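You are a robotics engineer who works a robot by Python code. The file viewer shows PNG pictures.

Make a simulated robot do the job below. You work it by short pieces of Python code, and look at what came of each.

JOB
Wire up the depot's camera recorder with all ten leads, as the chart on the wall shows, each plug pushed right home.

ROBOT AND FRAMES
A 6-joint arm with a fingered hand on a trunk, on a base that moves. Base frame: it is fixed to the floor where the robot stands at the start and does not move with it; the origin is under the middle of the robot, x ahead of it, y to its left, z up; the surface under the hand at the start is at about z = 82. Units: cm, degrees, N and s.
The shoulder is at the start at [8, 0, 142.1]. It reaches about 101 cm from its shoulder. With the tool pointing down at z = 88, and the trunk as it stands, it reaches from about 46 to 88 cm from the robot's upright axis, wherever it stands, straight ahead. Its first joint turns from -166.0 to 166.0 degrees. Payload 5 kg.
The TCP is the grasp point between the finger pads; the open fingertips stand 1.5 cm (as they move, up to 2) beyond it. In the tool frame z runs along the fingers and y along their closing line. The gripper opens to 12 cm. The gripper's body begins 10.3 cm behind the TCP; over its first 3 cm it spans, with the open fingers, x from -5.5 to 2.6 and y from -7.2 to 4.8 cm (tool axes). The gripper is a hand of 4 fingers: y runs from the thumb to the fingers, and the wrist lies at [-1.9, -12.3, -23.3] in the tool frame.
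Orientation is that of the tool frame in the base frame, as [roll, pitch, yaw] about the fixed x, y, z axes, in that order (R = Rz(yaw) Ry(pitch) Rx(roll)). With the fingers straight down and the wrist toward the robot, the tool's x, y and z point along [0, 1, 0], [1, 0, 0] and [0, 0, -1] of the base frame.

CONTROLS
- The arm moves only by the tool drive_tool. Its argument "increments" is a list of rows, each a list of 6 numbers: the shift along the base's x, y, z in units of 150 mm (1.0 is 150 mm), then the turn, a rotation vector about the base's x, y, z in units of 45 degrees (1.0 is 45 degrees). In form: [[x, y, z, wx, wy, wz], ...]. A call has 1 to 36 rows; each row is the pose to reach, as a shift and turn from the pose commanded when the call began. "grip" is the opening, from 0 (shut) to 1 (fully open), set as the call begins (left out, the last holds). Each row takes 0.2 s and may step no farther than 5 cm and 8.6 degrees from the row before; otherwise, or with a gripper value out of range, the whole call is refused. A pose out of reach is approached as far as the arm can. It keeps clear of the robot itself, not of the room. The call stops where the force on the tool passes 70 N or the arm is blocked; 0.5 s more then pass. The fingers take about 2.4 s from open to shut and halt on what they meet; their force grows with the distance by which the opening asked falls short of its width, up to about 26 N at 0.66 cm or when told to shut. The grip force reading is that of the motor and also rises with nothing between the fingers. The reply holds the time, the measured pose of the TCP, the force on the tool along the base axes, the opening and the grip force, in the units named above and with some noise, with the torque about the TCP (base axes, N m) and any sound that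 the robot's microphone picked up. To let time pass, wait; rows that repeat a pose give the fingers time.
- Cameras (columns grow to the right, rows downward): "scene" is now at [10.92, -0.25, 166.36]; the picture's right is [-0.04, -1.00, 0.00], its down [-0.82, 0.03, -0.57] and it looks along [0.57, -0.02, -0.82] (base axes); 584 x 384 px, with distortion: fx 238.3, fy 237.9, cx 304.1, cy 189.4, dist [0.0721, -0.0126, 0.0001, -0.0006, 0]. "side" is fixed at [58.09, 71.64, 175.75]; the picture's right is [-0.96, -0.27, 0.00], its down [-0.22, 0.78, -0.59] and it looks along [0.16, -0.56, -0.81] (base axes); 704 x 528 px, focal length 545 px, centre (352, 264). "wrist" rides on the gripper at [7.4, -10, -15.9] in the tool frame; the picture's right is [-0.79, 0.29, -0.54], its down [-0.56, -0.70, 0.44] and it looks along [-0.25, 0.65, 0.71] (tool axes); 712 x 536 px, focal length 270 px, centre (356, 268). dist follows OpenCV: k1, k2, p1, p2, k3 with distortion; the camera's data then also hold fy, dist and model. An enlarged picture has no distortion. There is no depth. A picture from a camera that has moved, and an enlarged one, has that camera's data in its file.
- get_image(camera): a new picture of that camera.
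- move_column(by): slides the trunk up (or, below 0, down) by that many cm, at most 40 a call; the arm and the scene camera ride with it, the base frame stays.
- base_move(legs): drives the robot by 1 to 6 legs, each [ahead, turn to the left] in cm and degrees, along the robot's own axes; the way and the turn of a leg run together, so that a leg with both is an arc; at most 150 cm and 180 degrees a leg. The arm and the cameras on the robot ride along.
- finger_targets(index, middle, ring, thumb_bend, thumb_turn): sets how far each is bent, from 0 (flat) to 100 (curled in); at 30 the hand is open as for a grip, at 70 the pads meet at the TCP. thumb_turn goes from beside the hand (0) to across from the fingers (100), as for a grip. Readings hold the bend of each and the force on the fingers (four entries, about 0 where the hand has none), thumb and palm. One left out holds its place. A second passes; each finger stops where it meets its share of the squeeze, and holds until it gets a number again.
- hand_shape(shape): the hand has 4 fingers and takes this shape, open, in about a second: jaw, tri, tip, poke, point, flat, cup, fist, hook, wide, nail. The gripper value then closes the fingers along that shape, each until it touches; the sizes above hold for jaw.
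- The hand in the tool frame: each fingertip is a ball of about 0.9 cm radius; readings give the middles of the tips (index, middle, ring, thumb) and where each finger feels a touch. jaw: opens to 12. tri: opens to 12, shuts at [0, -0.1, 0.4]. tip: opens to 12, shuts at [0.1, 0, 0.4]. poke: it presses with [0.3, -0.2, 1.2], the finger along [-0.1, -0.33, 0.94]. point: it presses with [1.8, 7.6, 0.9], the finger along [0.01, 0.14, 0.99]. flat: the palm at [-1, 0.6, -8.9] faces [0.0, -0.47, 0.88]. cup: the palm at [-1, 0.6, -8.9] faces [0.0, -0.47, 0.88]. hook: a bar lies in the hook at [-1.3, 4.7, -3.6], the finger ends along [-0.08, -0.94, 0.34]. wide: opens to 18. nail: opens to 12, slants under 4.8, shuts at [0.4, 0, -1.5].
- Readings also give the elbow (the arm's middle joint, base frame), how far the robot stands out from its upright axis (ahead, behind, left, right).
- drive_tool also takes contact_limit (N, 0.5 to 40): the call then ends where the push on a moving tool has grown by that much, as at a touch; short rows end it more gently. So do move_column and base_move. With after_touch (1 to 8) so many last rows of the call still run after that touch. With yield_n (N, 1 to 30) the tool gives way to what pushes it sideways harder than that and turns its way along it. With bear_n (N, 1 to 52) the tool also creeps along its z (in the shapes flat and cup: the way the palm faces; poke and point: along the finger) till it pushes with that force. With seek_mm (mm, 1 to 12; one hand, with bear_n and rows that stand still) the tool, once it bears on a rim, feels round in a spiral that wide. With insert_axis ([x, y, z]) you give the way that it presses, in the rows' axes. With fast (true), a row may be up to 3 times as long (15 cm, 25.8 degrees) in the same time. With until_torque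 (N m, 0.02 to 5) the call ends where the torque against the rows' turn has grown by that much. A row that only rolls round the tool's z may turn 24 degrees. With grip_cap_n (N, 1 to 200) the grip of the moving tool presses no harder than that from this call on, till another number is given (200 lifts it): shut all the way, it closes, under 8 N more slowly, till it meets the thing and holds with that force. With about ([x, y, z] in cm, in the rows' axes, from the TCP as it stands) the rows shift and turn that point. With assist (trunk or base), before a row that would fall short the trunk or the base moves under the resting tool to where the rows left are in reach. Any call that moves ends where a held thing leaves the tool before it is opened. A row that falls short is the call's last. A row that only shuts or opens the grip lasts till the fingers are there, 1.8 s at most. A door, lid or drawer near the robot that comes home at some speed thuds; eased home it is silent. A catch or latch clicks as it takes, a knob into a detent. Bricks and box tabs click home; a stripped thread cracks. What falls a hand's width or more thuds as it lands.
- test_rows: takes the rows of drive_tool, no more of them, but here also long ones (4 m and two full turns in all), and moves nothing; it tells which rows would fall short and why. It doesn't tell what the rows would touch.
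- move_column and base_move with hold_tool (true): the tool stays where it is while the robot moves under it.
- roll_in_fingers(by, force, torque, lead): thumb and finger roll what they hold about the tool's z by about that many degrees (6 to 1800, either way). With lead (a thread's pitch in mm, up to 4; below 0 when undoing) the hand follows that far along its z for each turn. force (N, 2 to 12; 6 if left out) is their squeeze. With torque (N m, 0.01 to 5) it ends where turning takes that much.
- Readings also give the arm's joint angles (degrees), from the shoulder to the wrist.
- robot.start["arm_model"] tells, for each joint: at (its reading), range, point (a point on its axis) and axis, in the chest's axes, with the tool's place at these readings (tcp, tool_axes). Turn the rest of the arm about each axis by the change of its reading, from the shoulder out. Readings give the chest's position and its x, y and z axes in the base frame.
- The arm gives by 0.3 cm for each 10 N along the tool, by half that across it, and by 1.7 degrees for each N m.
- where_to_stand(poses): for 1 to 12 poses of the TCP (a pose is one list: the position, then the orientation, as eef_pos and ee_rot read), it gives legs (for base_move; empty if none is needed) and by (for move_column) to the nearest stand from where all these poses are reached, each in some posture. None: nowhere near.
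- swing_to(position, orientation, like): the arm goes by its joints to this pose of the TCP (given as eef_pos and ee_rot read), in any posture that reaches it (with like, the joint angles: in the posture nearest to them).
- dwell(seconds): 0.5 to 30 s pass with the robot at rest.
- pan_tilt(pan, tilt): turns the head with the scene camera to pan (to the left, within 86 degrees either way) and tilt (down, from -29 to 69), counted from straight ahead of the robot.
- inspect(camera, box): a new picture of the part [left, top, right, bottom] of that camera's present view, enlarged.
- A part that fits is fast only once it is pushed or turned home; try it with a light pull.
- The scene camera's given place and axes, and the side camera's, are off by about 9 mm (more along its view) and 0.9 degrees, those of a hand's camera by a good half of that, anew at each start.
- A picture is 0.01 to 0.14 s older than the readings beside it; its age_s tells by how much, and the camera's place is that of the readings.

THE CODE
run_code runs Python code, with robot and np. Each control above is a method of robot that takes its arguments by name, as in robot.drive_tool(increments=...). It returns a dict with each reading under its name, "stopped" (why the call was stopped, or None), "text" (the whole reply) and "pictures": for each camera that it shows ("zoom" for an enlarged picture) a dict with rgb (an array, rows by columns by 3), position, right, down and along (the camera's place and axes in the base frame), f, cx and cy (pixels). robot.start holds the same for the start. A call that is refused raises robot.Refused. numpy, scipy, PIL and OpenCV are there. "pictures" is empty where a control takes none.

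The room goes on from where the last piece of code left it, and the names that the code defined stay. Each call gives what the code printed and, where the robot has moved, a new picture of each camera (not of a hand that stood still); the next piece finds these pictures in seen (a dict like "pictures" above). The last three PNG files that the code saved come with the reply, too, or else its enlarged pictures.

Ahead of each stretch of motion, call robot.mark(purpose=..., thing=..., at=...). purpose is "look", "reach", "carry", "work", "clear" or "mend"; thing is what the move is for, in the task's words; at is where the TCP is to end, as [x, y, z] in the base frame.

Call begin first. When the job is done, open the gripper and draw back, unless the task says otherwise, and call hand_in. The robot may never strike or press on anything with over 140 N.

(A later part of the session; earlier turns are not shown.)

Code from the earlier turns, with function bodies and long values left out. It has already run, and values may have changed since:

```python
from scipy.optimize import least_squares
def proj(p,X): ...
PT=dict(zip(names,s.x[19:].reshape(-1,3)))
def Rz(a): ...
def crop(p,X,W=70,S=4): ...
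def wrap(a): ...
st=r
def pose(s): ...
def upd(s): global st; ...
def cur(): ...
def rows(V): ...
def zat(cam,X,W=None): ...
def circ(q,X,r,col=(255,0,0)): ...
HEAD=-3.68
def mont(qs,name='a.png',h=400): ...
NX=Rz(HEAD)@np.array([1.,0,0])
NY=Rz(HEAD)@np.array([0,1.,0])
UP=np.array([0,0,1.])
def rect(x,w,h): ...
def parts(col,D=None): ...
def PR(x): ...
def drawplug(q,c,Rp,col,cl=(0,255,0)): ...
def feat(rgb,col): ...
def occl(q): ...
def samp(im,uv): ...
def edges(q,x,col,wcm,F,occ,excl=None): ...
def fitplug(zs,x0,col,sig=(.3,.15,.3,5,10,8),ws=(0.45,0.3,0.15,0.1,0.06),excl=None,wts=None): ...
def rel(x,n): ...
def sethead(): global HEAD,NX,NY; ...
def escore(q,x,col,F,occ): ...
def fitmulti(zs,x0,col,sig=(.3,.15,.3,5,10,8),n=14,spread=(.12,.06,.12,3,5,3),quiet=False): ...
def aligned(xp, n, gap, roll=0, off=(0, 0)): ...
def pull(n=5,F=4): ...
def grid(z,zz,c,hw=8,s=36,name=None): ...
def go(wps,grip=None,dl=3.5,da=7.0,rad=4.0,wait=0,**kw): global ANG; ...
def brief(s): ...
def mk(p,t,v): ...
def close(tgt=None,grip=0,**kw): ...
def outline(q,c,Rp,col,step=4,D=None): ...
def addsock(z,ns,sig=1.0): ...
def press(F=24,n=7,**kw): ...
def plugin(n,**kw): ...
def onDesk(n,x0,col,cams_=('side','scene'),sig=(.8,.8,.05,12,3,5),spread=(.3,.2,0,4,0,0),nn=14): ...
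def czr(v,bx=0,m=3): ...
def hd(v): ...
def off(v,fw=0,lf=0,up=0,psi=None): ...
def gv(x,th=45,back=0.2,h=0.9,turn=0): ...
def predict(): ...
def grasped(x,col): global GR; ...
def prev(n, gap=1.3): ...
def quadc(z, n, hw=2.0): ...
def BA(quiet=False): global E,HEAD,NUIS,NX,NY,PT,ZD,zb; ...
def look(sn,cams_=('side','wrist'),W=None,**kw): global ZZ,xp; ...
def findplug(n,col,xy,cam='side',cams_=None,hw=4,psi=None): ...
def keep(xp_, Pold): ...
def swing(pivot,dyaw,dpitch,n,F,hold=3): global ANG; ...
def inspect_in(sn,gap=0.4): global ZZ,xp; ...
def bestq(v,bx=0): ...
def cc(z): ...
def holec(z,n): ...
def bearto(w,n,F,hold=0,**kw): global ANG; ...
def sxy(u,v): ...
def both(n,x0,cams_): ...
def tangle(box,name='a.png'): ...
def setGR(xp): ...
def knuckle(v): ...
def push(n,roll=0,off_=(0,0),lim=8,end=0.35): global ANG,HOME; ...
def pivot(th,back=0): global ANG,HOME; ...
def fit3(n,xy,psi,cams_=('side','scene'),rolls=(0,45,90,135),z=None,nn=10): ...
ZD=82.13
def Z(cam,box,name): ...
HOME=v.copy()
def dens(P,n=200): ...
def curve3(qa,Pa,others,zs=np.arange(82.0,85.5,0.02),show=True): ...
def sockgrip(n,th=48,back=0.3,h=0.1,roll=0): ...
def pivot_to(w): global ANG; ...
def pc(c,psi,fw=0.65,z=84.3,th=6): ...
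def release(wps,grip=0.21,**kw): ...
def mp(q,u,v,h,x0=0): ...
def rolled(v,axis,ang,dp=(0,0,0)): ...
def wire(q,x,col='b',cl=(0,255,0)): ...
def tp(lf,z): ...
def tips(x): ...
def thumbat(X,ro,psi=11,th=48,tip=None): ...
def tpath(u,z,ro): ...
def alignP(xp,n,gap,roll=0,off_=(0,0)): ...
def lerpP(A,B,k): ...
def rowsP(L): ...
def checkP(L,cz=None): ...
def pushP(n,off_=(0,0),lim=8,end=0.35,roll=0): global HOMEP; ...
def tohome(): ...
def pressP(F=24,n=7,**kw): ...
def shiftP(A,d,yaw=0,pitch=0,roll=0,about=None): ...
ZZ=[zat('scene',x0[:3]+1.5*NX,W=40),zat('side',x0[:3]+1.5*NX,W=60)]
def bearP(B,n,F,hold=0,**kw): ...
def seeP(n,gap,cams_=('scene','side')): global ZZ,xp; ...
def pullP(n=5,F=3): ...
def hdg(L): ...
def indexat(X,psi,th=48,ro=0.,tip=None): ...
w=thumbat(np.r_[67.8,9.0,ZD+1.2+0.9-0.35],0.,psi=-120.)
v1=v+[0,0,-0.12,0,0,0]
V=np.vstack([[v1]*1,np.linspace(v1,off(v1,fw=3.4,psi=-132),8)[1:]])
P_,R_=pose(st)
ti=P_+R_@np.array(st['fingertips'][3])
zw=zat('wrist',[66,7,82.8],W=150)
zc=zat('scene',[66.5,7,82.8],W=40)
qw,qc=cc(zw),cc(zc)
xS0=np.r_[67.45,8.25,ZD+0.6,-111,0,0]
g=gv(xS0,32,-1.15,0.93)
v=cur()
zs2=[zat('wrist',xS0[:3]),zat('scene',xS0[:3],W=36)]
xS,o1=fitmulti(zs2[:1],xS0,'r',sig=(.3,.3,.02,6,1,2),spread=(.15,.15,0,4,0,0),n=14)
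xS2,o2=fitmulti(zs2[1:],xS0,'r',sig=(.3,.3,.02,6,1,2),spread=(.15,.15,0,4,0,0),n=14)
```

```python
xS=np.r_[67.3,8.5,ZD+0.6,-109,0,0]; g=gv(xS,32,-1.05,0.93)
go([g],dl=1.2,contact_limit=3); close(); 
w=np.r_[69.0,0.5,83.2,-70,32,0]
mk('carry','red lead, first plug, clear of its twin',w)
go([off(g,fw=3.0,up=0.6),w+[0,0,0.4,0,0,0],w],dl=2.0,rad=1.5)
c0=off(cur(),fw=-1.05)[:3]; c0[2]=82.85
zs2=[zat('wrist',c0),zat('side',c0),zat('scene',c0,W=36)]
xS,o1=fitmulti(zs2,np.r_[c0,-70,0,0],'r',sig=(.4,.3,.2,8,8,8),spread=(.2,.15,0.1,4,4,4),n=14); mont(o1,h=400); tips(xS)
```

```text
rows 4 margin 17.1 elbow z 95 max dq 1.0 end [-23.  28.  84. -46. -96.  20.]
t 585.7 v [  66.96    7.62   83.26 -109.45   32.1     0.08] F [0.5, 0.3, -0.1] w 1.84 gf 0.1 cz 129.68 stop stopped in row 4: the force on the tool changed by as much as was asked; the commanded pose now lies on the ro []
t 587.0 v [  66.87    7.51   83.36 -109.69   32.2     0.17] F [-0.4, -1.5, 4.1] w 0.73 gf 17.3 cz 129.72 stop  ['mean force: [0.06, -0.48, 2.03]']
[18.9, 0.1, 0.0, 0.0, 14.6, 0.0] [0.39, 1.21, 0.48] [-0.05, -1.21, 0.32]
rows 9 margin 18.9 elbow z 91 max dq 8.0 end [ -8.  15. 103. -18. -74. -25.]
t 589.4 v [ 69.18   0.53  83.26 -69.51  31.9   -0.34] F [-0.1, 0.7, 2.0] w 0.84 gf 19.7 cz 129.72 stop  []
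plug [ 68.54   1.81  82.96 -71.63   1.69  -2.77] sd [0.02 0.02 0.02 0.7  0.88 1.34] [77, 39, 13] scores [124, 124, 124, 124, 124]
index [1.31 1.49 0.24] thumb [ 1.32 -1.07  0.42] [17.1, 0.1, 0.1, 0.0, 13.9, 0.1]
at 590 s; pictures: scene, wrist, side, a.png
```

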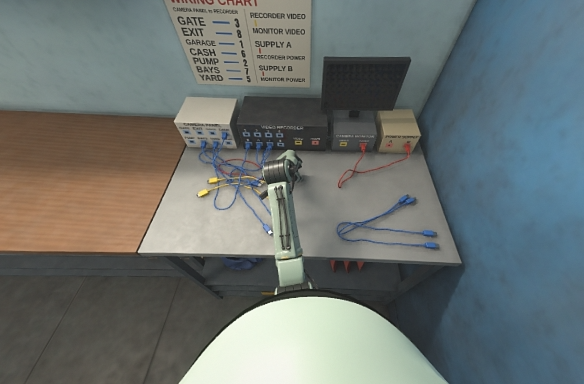

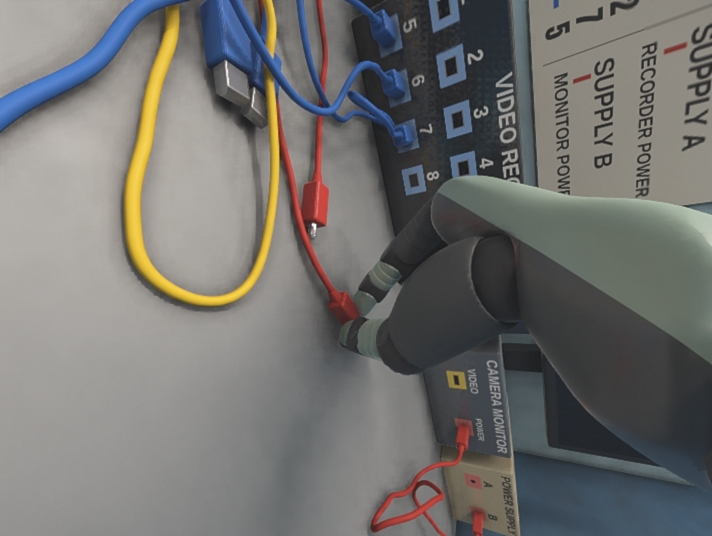

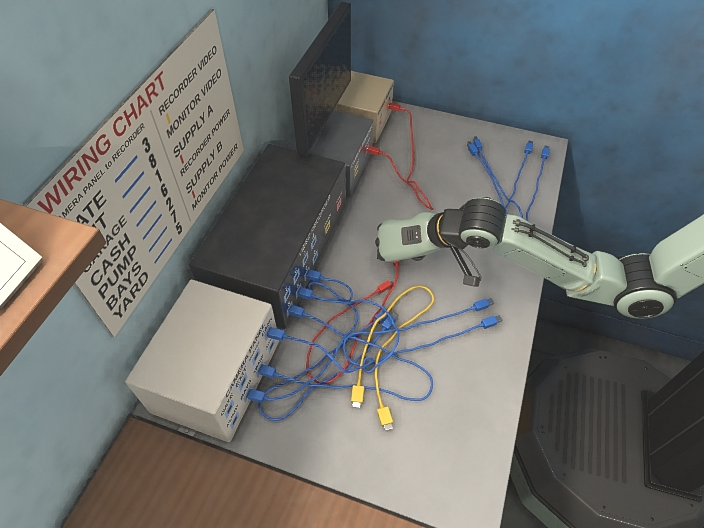

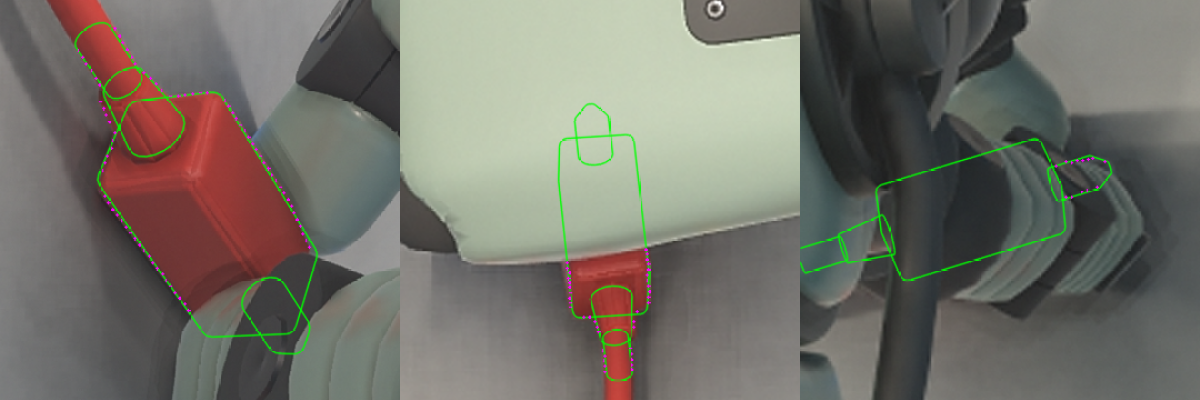

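```python
xS0=np.r_[68.65,1.6,ZD+0.6,-72,0,0]; g=gv(xS0,48,0.5,0.97)
mk('reach','red lead, first plug',g)
go([g],grip=0.19,wait=3,dl=1.0,da=5)
zs2=[zat('wrist',xS0[:3]),zat('side',xS0[:3]),zat('scene',xS0[:3],W=36)]
xS,o1=fitmulti(zs2,xS0,'r',sig=(.4,.3,.03,8,2,8),spread=(.2,.15,0.0,4,0,4),n=14); mont(o1,h=400); tips(xS)
```

```text
rows 9 margin 40.3 elbow z 91 max dq 5.0 end [-17.  13. 100. -39. -69. -18.]
t 594.0 v [ 68.52   1.96  83.07 -72.28  47.9    0.2 ] F [0.0, -1.2, 3.4] w 2.28 gf 0.0 cz 129.71 stop  []
plug [ 68.33   1.67  82.72 -83.9    0.94   5.69] sd [0.02 0.01 0.02 0.9  1.01 2.75] [39, 0, 82] scores [121, 120, 98, 81, 67]
index [-0.76  2.13  0.33] thumb [ 0.15 -1.82  0.37] [3.4, 0.0, 0.0, 0.0, 0.1, 0.0]
at 594 s; pictures: scene, wrist, side, a.png
```

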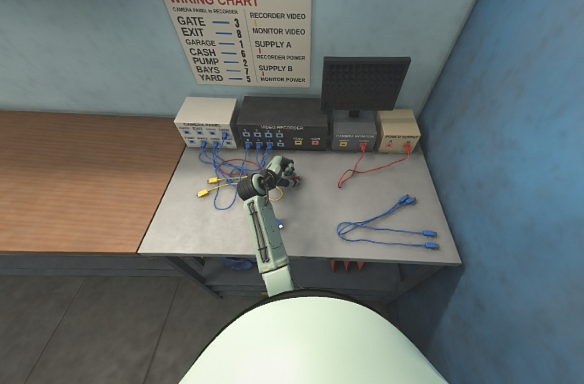

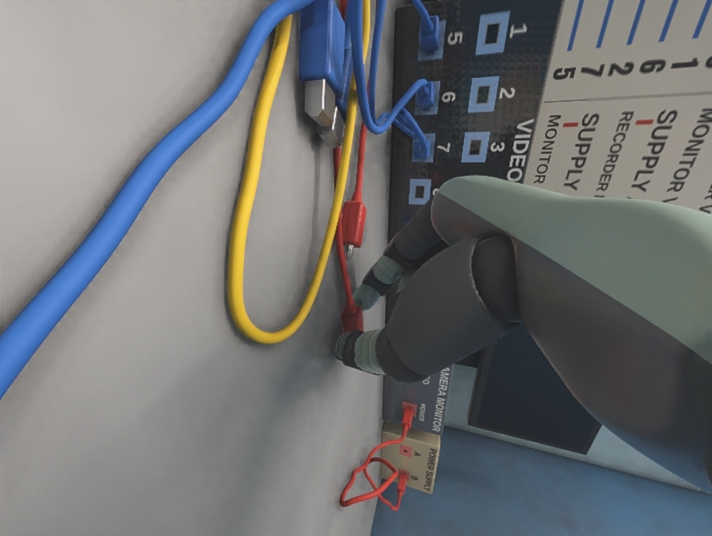

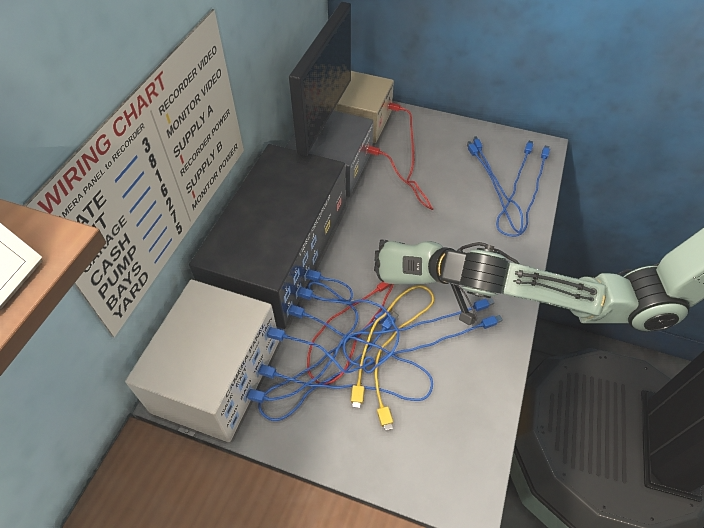

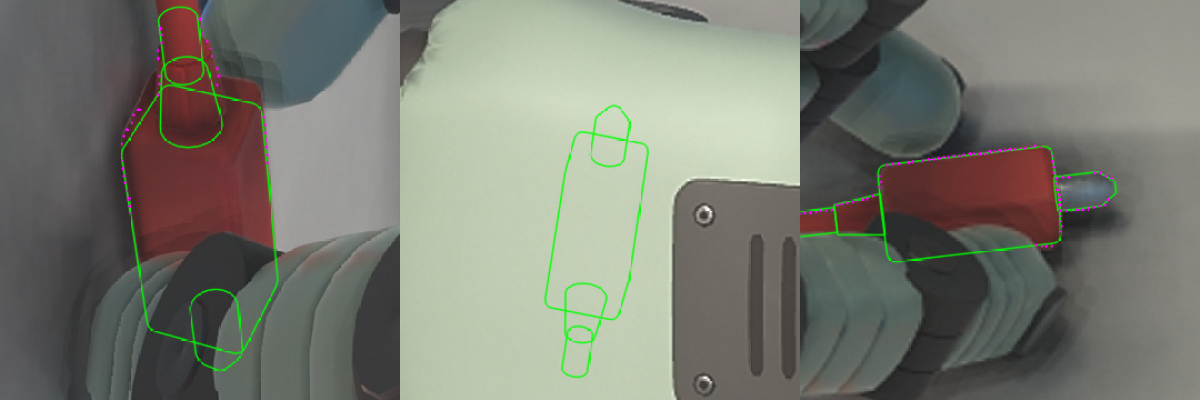

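```python
g=gv(np.r_[xS[0]+0.1,xS[1:]],48,0.55,1.0,turn=3)
close(g); close(); grasped(xS,'r')
p=prev('RP',1.2); print(p)
mk('carry','red lead to RECORDER POWER',p)
v=cur(); go([v+[1.5,-2.5,4,10,0,0],p+np.r_[-5*NX+0.8*UP,-10,0,0],p],rad=3)
look('RP')
```

```text
t 594.9 v [ 68.22   2.43  83.08 -80.83  47.8    0.34] F [1.4, 0.5, 4.9] w 0.36 gf 23.1 cz 129.71 stop  []
[6.5, 0.0, 0.1, 0.0, 2.7, 0.0] [0.18, 1.37, 0.59] [0.09, -1.39, 0.36]
t 595.6 v [ 68.2    2.46  83.07 -80.75  47.9    0.13] F [0.1, 0.8, 3.1] w 0.36 gf 25.6 cz 129.71 stop  ['mean force: [0.96, -0.35, 4.77]']
[30.7, 0.0, 0.0, 0.1, 26.7, 0.0] [0.23, 1.28, 0.62] [-0.19, -1.18, 0.35]
{'th': np.float64(47.900173630624025), 'a': array([-0.67 , -0.   ,  0.742]), 'back': 0.7999110164568126, 'h': np.float64(0.33637155061103385), 'col': 'r'} [ 68.345   1.611  82.745 -78.932  -0.36  -11.185]
[79.04  -6.076 87.389 -5.474 48.26   0.146]
rows 13 margin 38.1 elbow z 91 max dq 10.0 end [  17.   29.   82.   47.  -76. -115.]
t 598.7 v [79.15 -6.25 87.28 -5.27 48.4  -0.07] F [0.2, -0.6, 0.6] w 0.36 gf 11.4 cz 129.71 stop  []
plug [79.71 -6.55 86.57 -2.31  3.67 -8.15] sd [0.02 0.05 0.05 2.31 2.42 5.32] [54, 12] scores [44, 44, 43, 41, 39]
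RP tip rel [-1.37 -0.36 -0.35] body front rel [-2.32 -0.38 -0.41] ang [ 1.3  3.7 -8.2]
vs predicted [-0.26 -0.28 -0.34] [-4.   5.1  7.2]
at 599 s; pictures: scene, wrist, side, a.png
```

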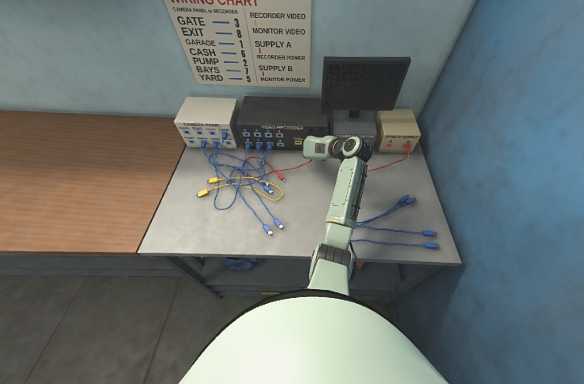

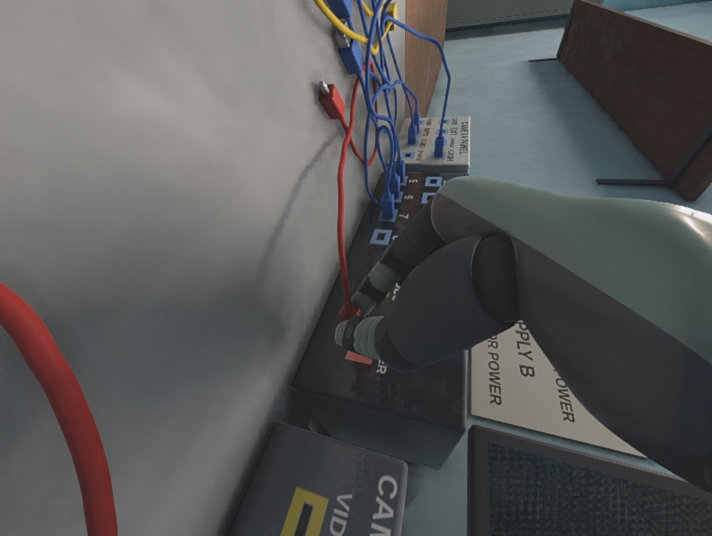

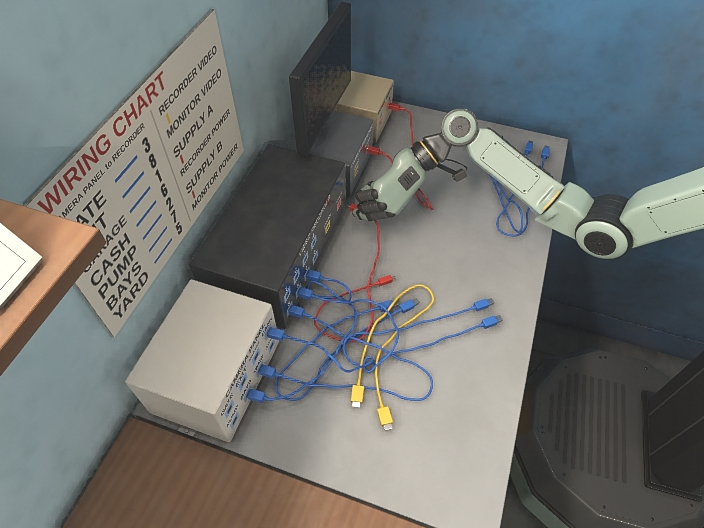

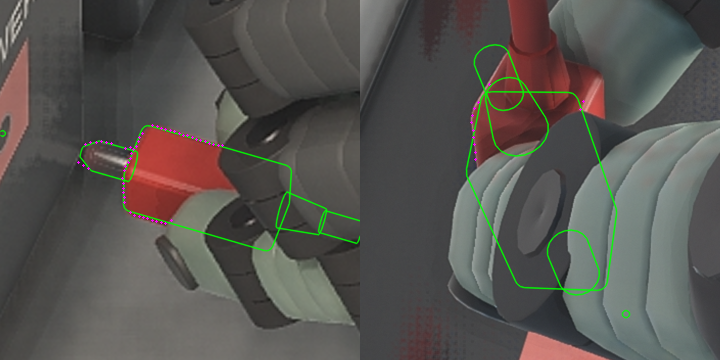

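```python
print(st['fingertips'],st['finger forces'])
x0=predict(); x0[3]=wrap(x0[3]); res=[]
for ro in (-15,0,15):
    xx,out=fitmulti(ZZ,np.r_[79.8,-6.2,86.95,-4,0,ro],'r',sig=(.3,.2,.25,5,8,10),spread=(.1,.1,.1,3,4,5),n=12); rel(xx,'RP')
    for k in out: wire(k,xx,'r',cl=(255,255,0))
    res+=out
mont(res[:4],h=400); mont(res[4:],name='b.png',h=400)
```

```text
[[0.45, 1.32, 0.58], [-1.08, -0.44, -7.02], [-3.27, -0.47, -7.85], [-0.29, -1.22, 0.36]] [14.7, 0.0, 0.0, 0.1, 14.8, 0.0]
plug [ 79.7   -6.31  86.5  -21.85   2.31   9.26] sd [0.02 0.02 0.03 1.05 0.73 4.18] [41, 46] scores [70, 53, 49, 47, 47]
RP tip rel [-1.5  -0.9  -0.48] body front rel [-2.4  -0.61 -0.51] ang [-18.2   2.3   9.3]
plug [ 79.7   -6.31  86.5  -21.97   2.25  10.29] sd [0.02 0.02 0.02 1.13 0.71 3.84] [39, 46] scores [72, 72, 71, 57, 54]
RP tip rel [-1.51 -0.91 -0.48] body front rel [-2.41 -0.61 -0.52] ang [-18.3   2.3  10.3]
plug [ 79.7   -6.3   86.49 -22.32   2.26  10.81] sd [0.02 0.02 0.03 1.17 0.71 3.88] [38, 47] scores [74, 73, 72, 72, 71]
RP tip rel [-1.51 -0.92 -0.49] body front rel [-2.41 -0.62 -0.52] ang [-18.7   2.3  10.8]
at 599 s; pictures: a.png, b.png
```

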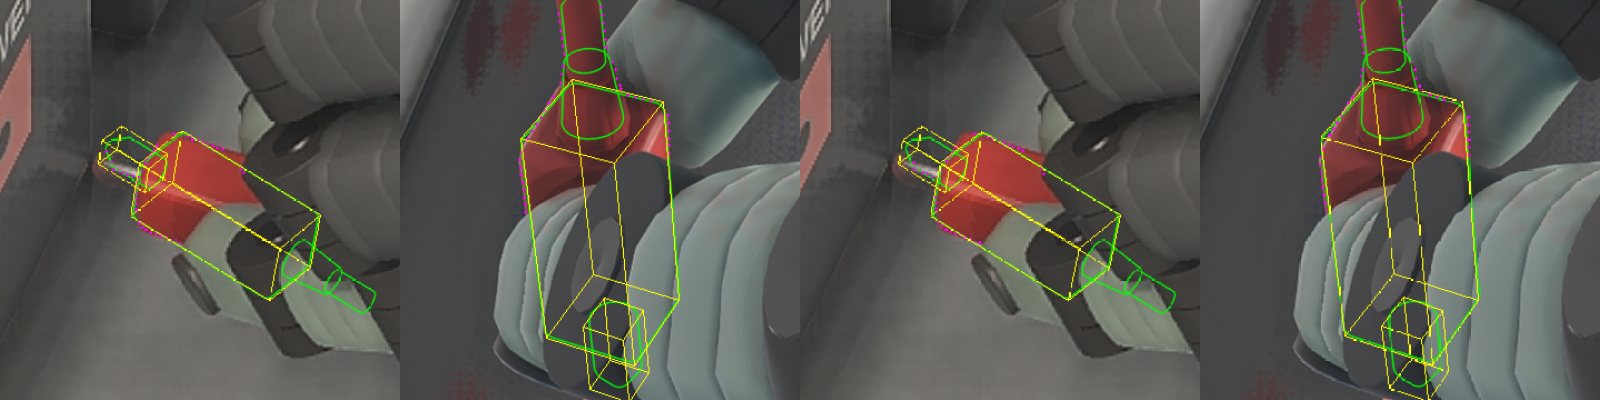

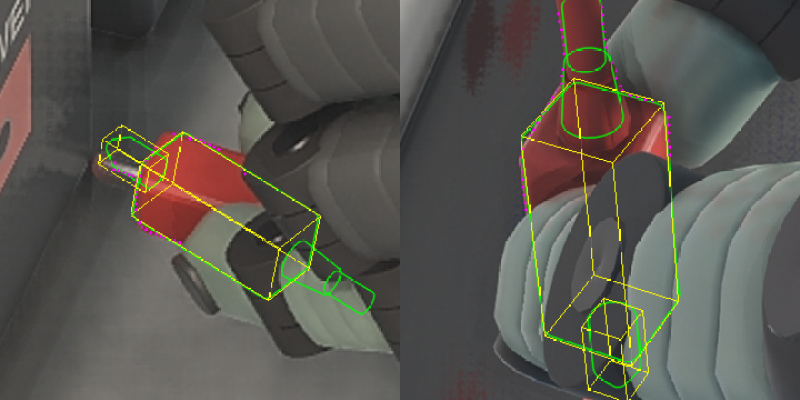

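```python
res=[]
for ya,pt in ((-15,-15),(-25,-25),(-8,-8)):
    xx,out=fitmulti(ZZ,np.r_[79.65,-6.3,86.55,ya,pt,0],'r',sig=(.3,.25,.3,12,14,15),spread=(.1,.1,.1,5,6,10),n=14); rel(xx,'RP')
    for k in out: wire(k,xx,'r',cl=(255,255,0))
    res+=out
mont(res[:4],h=400)
mont([crop(cc(zat('side',[80,-6.3,86.8],W=50)),np.array([80,-6.3,86.8]),200,1.3),crop(cc(ZZ[1]),np.array([79,-6.2,86.8]),200,1.3),cc(zat('scene',[80,-6.3,86.8],W=36))],name='b.png',h=420)
```

```text
plug [ 79.69  -6.3   86.5  -22.     2.19  11.53] sd [0.02 0.02 0.02 1.13 0.68 3.81] [40, 48] scores [81, 80, 80, 80, 79]
RP tip rel [-1.51 -0.91 -0.48] body front rel [-2.42 -0.61 -0.52] ang [-18.3   2.2  11.5]
plug [ 79.77  -6.35  86.41 -26.77   1.65  -0.14] sd [0.02 0.02 0.02 1.35 0.75 2.93] [39, 44] scores [70, 46, 44, 43, 43]
RP tip rel [-1.5  -1.13 -0.59] body front rel [-2.38 -0.75 -0.62] ang [-23.1   1.7  -0.1]
plug [ 79.7   -6.3   86.49 -22.21   2.13  10.71] sd [0.02 0.02 0.03 1.18 0.71 4.08] [37, 47] scores [81, 80, 80, 80, 80]
RP tip rel [-1.51 -0.91 -0.49] body front rel [-2.41 -0.61 -0.53] ang [-18.6   2.1  10.7]
at 599 s; pictures: a.png, b.png
```

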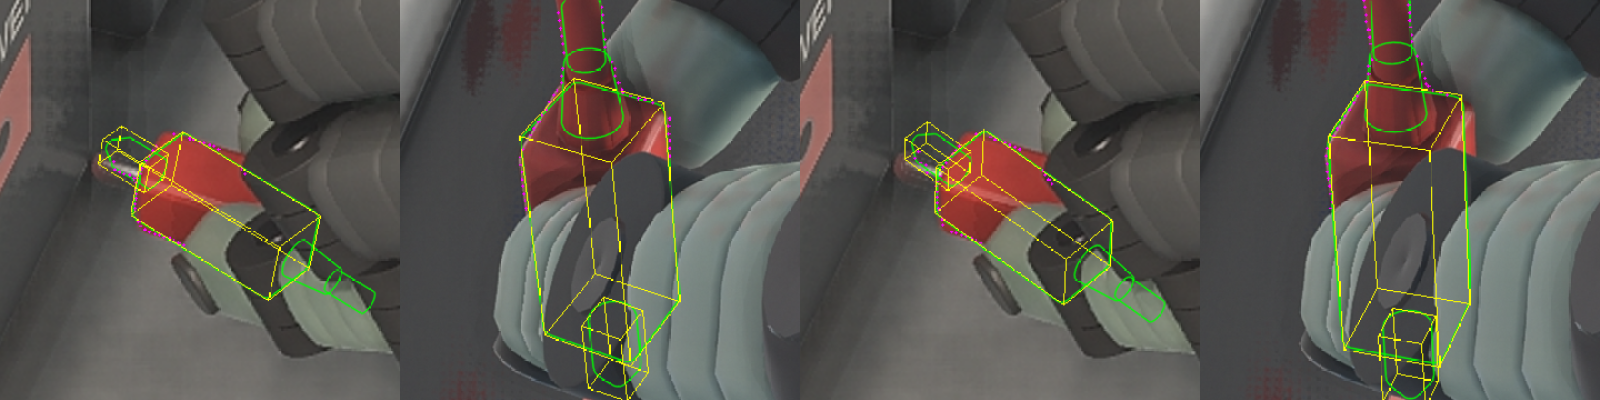

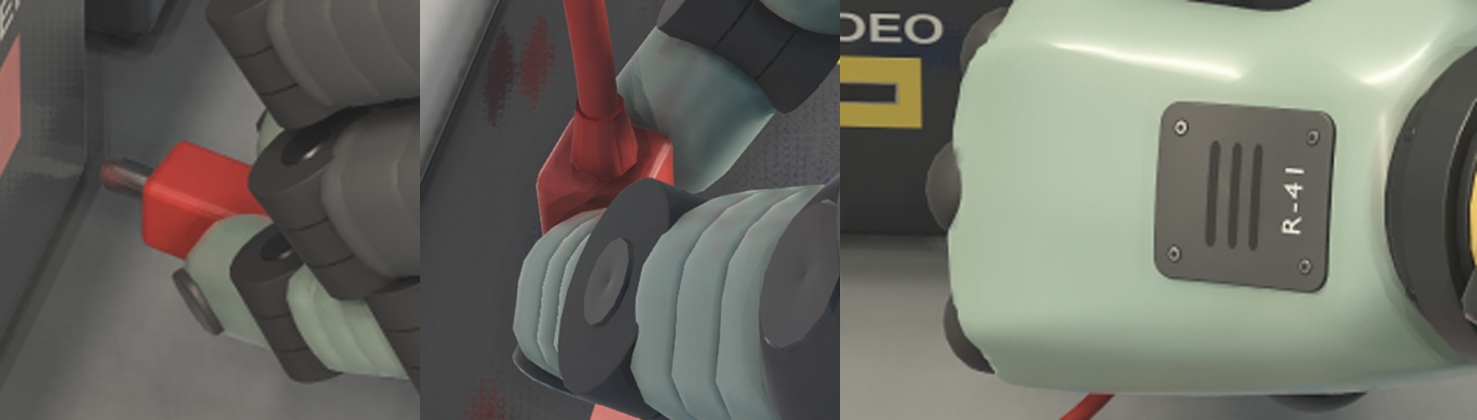

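```python
ks=crop(cc(zat('side',[80,-6.3,86.8],W=50)),np.array([80,-6.3,86.8]),200,1.3); kw=crop(cc(ZZ[1]),np.array([79,-6.2,86.8]),200,1.3); s=ks['rgb'].shape[0]/420; print(s)
def pnp(obs,x0,sig=(1,1,1,30,30,30)):
    def f(x):
        c,Rp=PR(x); r=[]
        for q,X,uv in obs:
            ppc=q['f']/np.linalg.norm(c-q['position']); r+=list((proj(q,c+Rp@np.array(X))[0]-uv)/ppc/0.04)
        return np.r_[r,(x-x0)/np.array(sig)]
    s_=least_squares(f,x0); print('pnp',s_.x.round(2),'res',(s_.fun[:-6]*0.04).round(2)); return s_.x
e=0.56
obs=[(kw,(-1.37,e,-e),np.array([573-420,118])*s),(kw,(-1.37,e,e),np.array([670-420,135])*s),(kw,(-1.37,-e,-e),np.array([537-420,180])*s),
     (ks,(1.37,-e,e),np.array([180,143])*s),(ks,(1.37,e,e),np.array([148,178])*s),(ks,(1.37,e,-e),np.array([143,238])*s),(ks,(2.35,0,0),np.array([102,173])*s)]
xp=pnp(obs,np.r_[79.7,-6.3,86.7,-4,0,0]); rel(xp,'RP'); tips(xp)
wire(ks,xp,'r'); wire(kw,xp,'r'); mont([ks,kw],h=480)
```

```text
1.2380952380952381
pnp [ 79.5   -6.35  86.58 -11.72   0.99   7.82] res [ 0.08 -0.04 -0.04  0.04 -0.02  0.04  0.03 -0.02 -0.01  0.09 -0.02  0.04  0.02 -0.08]
RP tip rel [-1.61 -0.56 -0.45] body front rel [-2.55 -0.43 -0.47] ang [-8.1  1.   7.8]
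index [-0.66  1.33  0.33] thumb [-0.05 -1.16  1.03] [14.7, 0.0, 0.0, 0.1, 14.8, 0.0]
at 599 s; pictures: a.png
```

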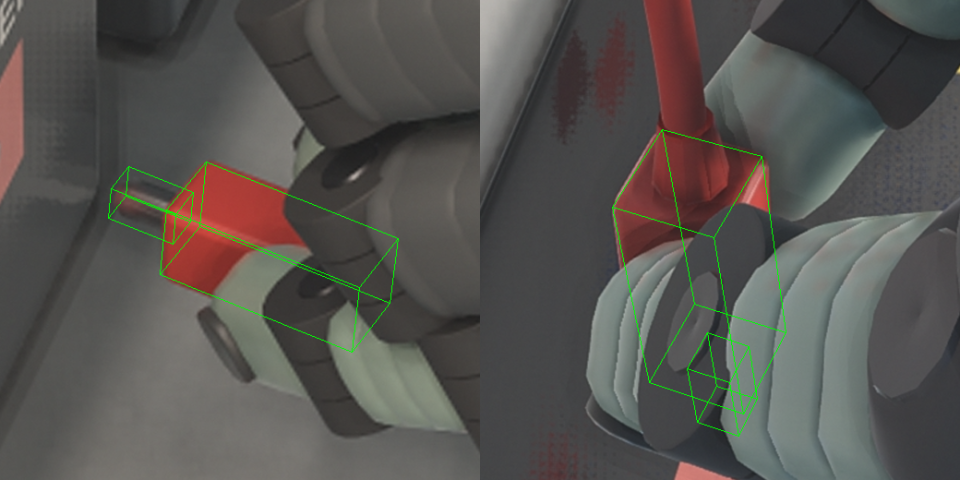

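```python
Pold=pose(st); a=aligned(xp,'RP',0.95+0.4,roll=xp[5]); print(a)
go([a],dl=1.0,da=4); xk=keep(xp,Pold)
ks=crop(cc(zat('side',xk[:3]+1.5*NX,W=50)),xk[:3]+1.5*NX,170,1.5); kw=crop(cc(zat('wrist',xk[:3])),xk[:3]-0.5*NX,200,1.3)
for k in (ks,kw): wire(k,xk,'r'); circ(k,PT['RP'],0.05,(255,255,0))
mont([ks,kw],h=510); print(st['fingertips'],st['finger forces'])
```

```text
[80.349 -6.142 87.776  2.788 47.414  0.045]
rows 5 margin 33.3 elbow z 96 max dq 3.0 end [  19.   35.   73.   52.  -82. -123.]
t 600.6 v [80.27 -6.06 87.69  2.57 47.1   0.07] F [0.0, -0.2, -0.2] w 0.35 gf 11.9 cz 129.77 stop  []
[[0.22, 1.27, 0.63], [-1.14, -0.3, -6.87], [-3.29, -0.52, -7.8], [0.06, -1.27, 0.4]] [12.4, 0.0, 0.1, 0.0, 12.3, 0.1]
at 601 s; pictures: scene, wrist, side, a.png
```

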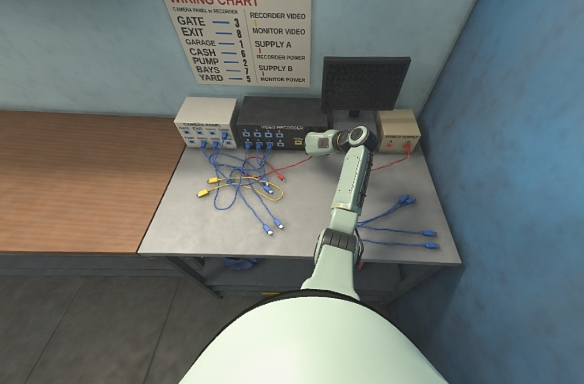

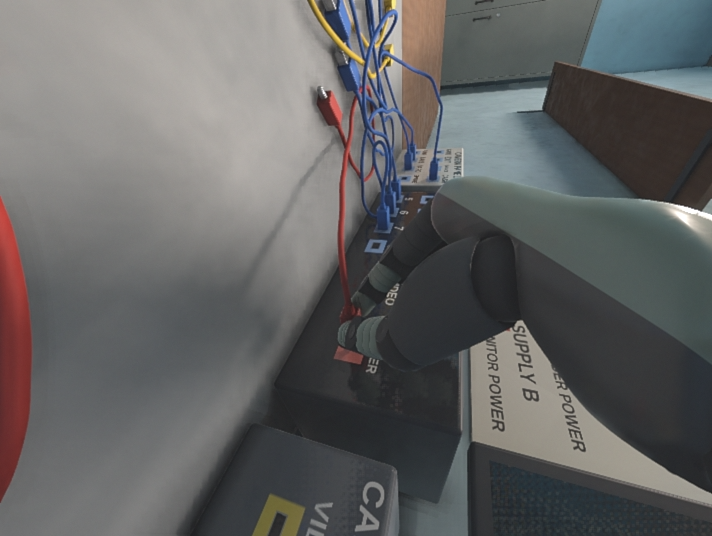

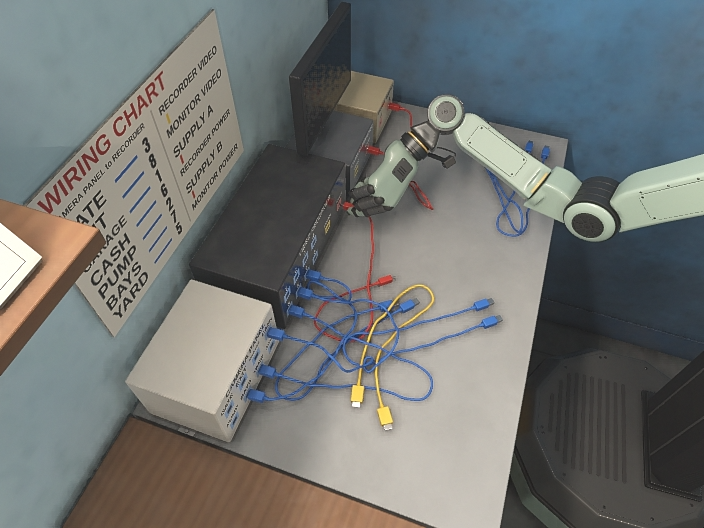

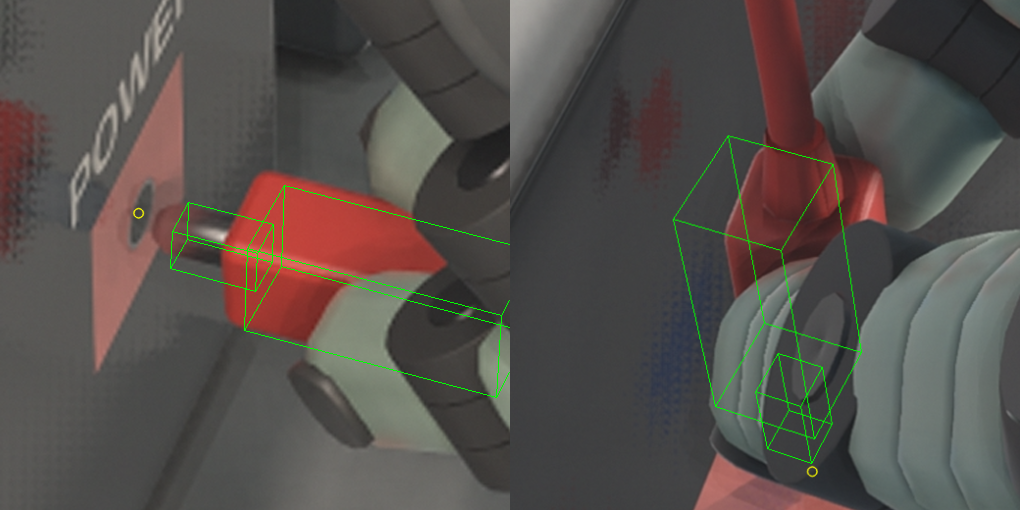

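```python
P_,R_=pose(st)
for i in range(5):
    r=robot.get_image(camera='wrist'); p=r['pictures']['wrist']
    print(np.round(R_.T@(np.array(p['position'])-P_),2),np.round(R_.T@np.array(p['along']),3),np.round(R_.T@np.array(p['right']),3),r.get('eef_pos'),r.get('ee_rot'))
print(st['eef_pos'],st['ee_rot'])
for z in ZZ[1:]: print(np.round(Pold[1].T@(np.array(z['position'])-Pold[0]),2))
```

```text
[  7.36  -9.91 -15.87] [-0.251  0.653  0.714] [-0.789  0.289 -0.542] None None
[  7.36  -9.91 -15.87] [-0.251  0.653  0.714] [-0.789  0.289 -0.542] None None
[  7.36  -9.91 -15.87] [-0.251  0.653  0.714] [-0.789  0.289 -0.542] None None
[  7.37  -9.91 -15.87] [-0.251  0.653  0.714] [-0.789  0.289 -0.542] None None
[  7.36  -9.91 -15.87] [-0.251  0.653  0.714] [-0.789  0.289 -0.542] None None
[79.99, -6.07, 88.05] [179.9, 47.1, -177.5]
[  7.63  -9.94 -15.64]
at 604 s; pictures: none, as the robot has not moved
```

```python
upd(robot.dwell(seconds=0.5)); brief(st)
sw=kw['rgb'].shape[0]/510; ss=ks['rgb'].shape[0]/510
obs=[(kw,(-1.37,e,-e),np.array([765-510,145])*sw),(kw,(-1.37,e,e),np.array([879-510,162])*sw),(kw,(-1.37,-e,-e),np.array([728-510,236])*sw),
     (ks,(1.37,-e,e),np.array([263,174])*ss),(ks,(1.37,e,e),np.array([226,243])*ss),(ks,(1.37,e,-e),np.array([228,318])*ss),(ks,(2.35,0,0),np.array([153,228])*ss)]
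xp=pnp(obs,np.r_[80.9,-6.3,87.1,-4,0,5]); rel(xp,'RP'); tips(xp)
ZZ=[zat('side',xp[:3]+1.5*NX,W=50),zat('wrist',xp[:3])]
x2,out=fitmulti(ZZ,xp,'r',sig=(.15,.1,.1,4,4,6),spread=(.05,.05,.05,2,2,3),n=10); rel(x2,'RP')
for k in out: wire(k,xp,'r',cl=(255,255,0)); circ(k,PT['RP'],0.05,(0,255,0))
mont(out,h=440)
```

```text
t 607.7 v [80.27 -6.06 87.69  2.57 47.1   0.07] F [-0.1, 0.1, -1.1] w 0.32 gf 11.3 cz 129.77 stop  ['mean force: [0.32, -0.01, -0.29]']
pnp [80.78 -5.91 87.41 -1.18 -0.14  1.05] res [ 0.02 -0.   -0.02  0.01 -0.01 -0.01 -0.03 -0.03  0.01  0.03  0.    0.02  0.02 -0.03]
RP tip rel [-0.34  0.4   0.33] body front rel [-1.29  0.36  0.34] ang [ 2.5 -0.1  1. ]
index [-0.54  1.25  0.06] thumb [-0.42 -1.48  0.39] [12.7, 0.0, 0.1, 0.0, 12.1, 0.0]
plug [80.92 -5.92 87.44 -2.58  4.96  0.14] sd [0.01 0.02 0.02 0.8  0.82 2.72] [61, 40] scores [98, 98, 98, 98, 98]
RP tip rel [-0.2   0.34  0.57] body front rel [-1.15  0.32  0.49] ang [1.1 5.  0.1]
at 608 s; pictures: scene, wrist, side, a.png
```

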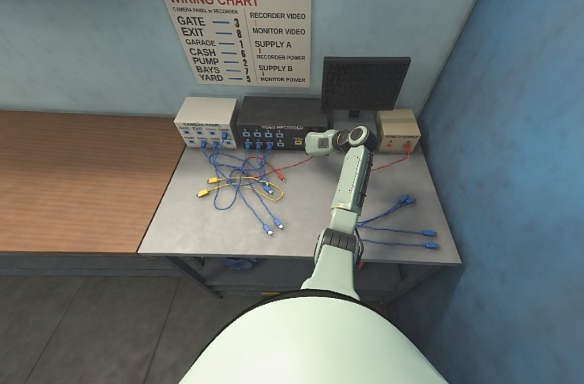

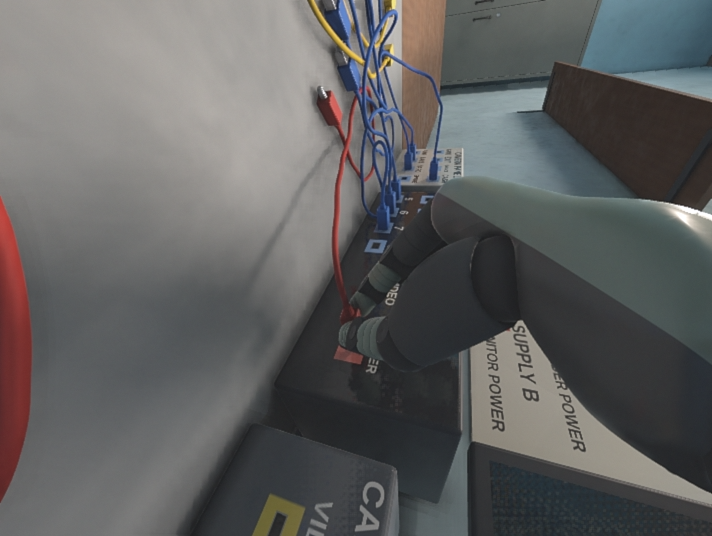

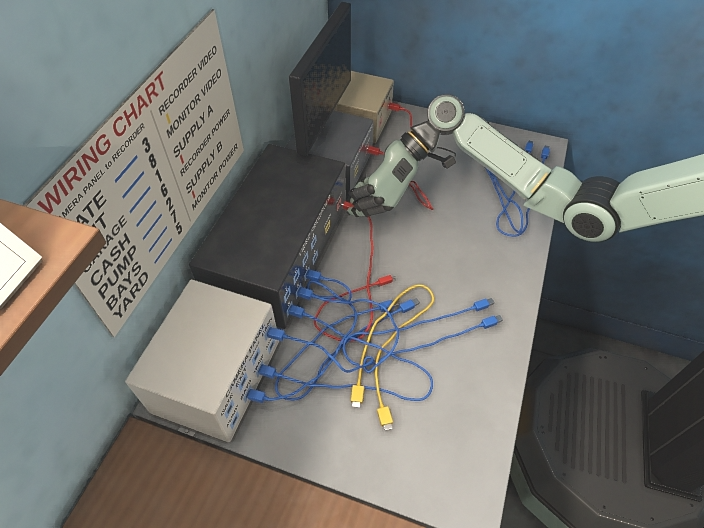

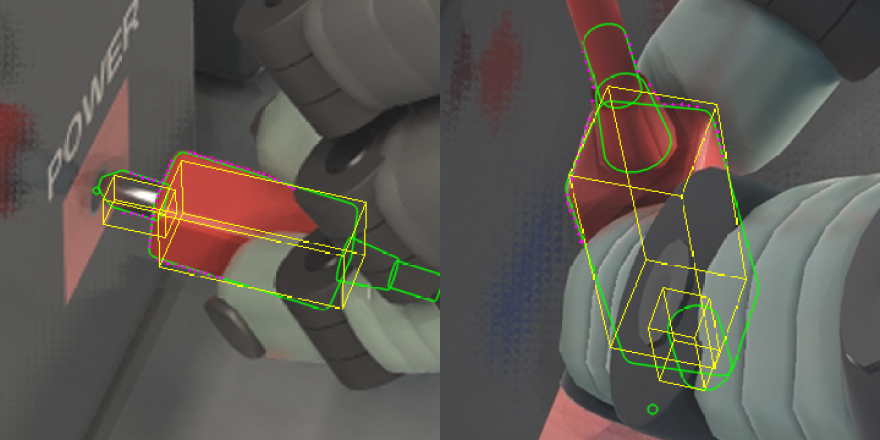

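```python
xp=x2.copy()
ok=push('RP',roll=0,lim=8,end=0.2)
mont([crop(cc(zat('side',PT['RP']-NX,W=50)),PT['RP']-NX,170,1.5),crop(cc(zat('wrist',PT['RP']-2*NX)),PT['RP']-2.3*NX,200,1.3)],h=480); print(st['fingertips'],st['finger forces'])
```

```text
rows 7 margin 31.0 elbow z 99 max dq 2.0 end [  18.   39.   68.   49.  -83. -120.]
t 610.4 v [80.99 -6.52 87.34  1.77 42.2   0.52] F [-5.8, 0.8, 0.7] w 0.35 gf 25.5 cz 129.76 stop  []
to home [-0.42 -0.13 -0.04] knuckle room 0.99
[[0.18, 1.29, 0.53], [-1.14, -0.3, -6.87], [-3.29, -0.52, -7.8], [0.12, -1.29, 0.38]] [24.1, 0.0, 0.1, 0.1, 23.9, 0.1]
at 610 s; pictures: scene, wrist, side, a.png
```

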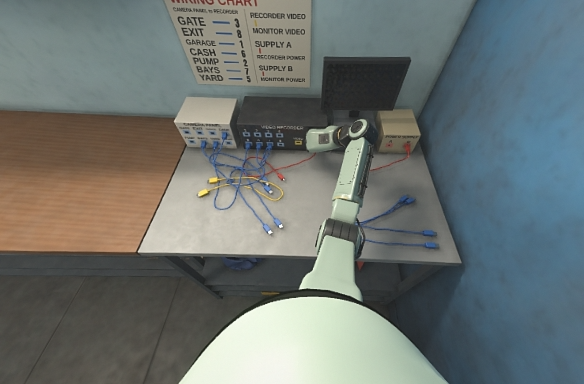

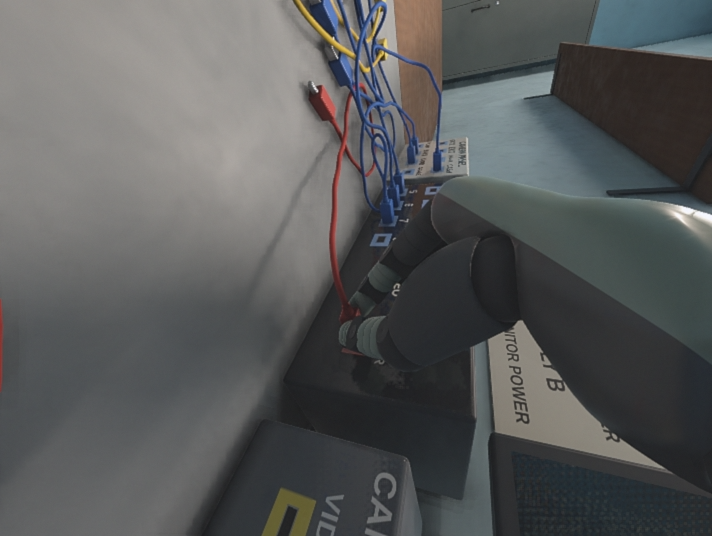

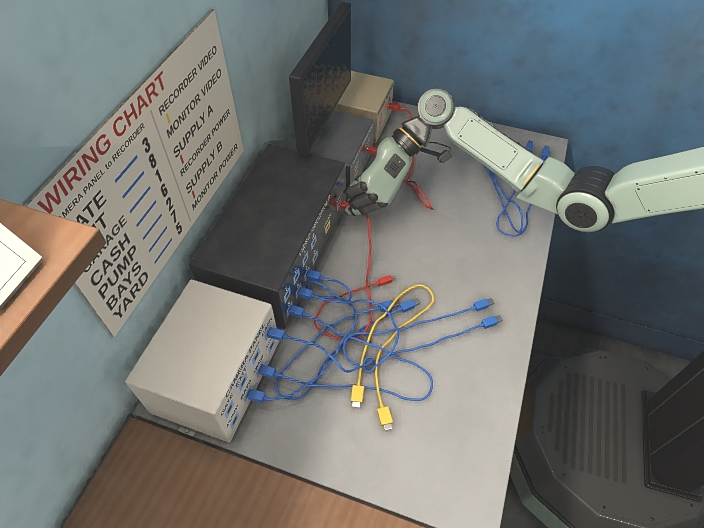

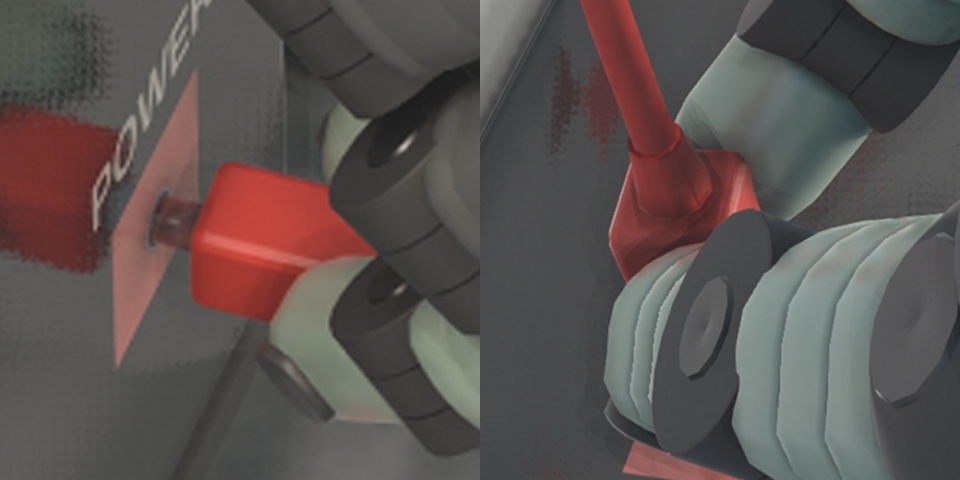

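```python
v=cur(); h=bearto(v+np.r_[0.08*NY-0.08*UP,0,3,0],4,22,3); print((Rz(HEAD).T@(cur()-HOME)[:3]).round(2))
if h:
    robot.mark(purpose='work',thing='light pull on plug in RECORDER POWER',at=st['eef_pos']); pull(5,3)
mont([crop(cc(zat('side',PT['RP']-NX,W=50)),PT['RP']-NX,170,1.5),crop(cc(zat('wrist',PT['RP']-2*NX)),PT['RP']-2.3*NX,200,1.3)],h=480)
```

```text
rows 7 margin 32.4 elbow z 99 max dq 1.0 end [  18.   37.   70.   51.  -81. -122.]
t 612.0 v [81.7  -6.35 87.59  1.86 44.9   0.57] F [-19.6, 2.2, 3.9] w 0.35 gf 26.2 cz 129.74 stop  ['mean force: [-18.34, 2.39, 3.68]', 'heard: snap']
[0.18, 1.29, 0.53] [0.26, -1.12, 0.26] [30.8, 0.0, 0.0, 0.0, 30.0, 0.0] [0.02, 0.1, 0.04]
[0.28 0.08 0.21]
t 613.2 v [81.3  -6.43 87.22  1.36 45.4   0.35] F [5.2, 0.4, 0.2] w 0.31 gf 25.7 cz 129.8 stop  ['mean force: [-1.32, 0.91, 1.16]']
pull adv [-0.39 -0.11 -0.37]
at 613 s; pictures: scene, wrist, side, a.png
```

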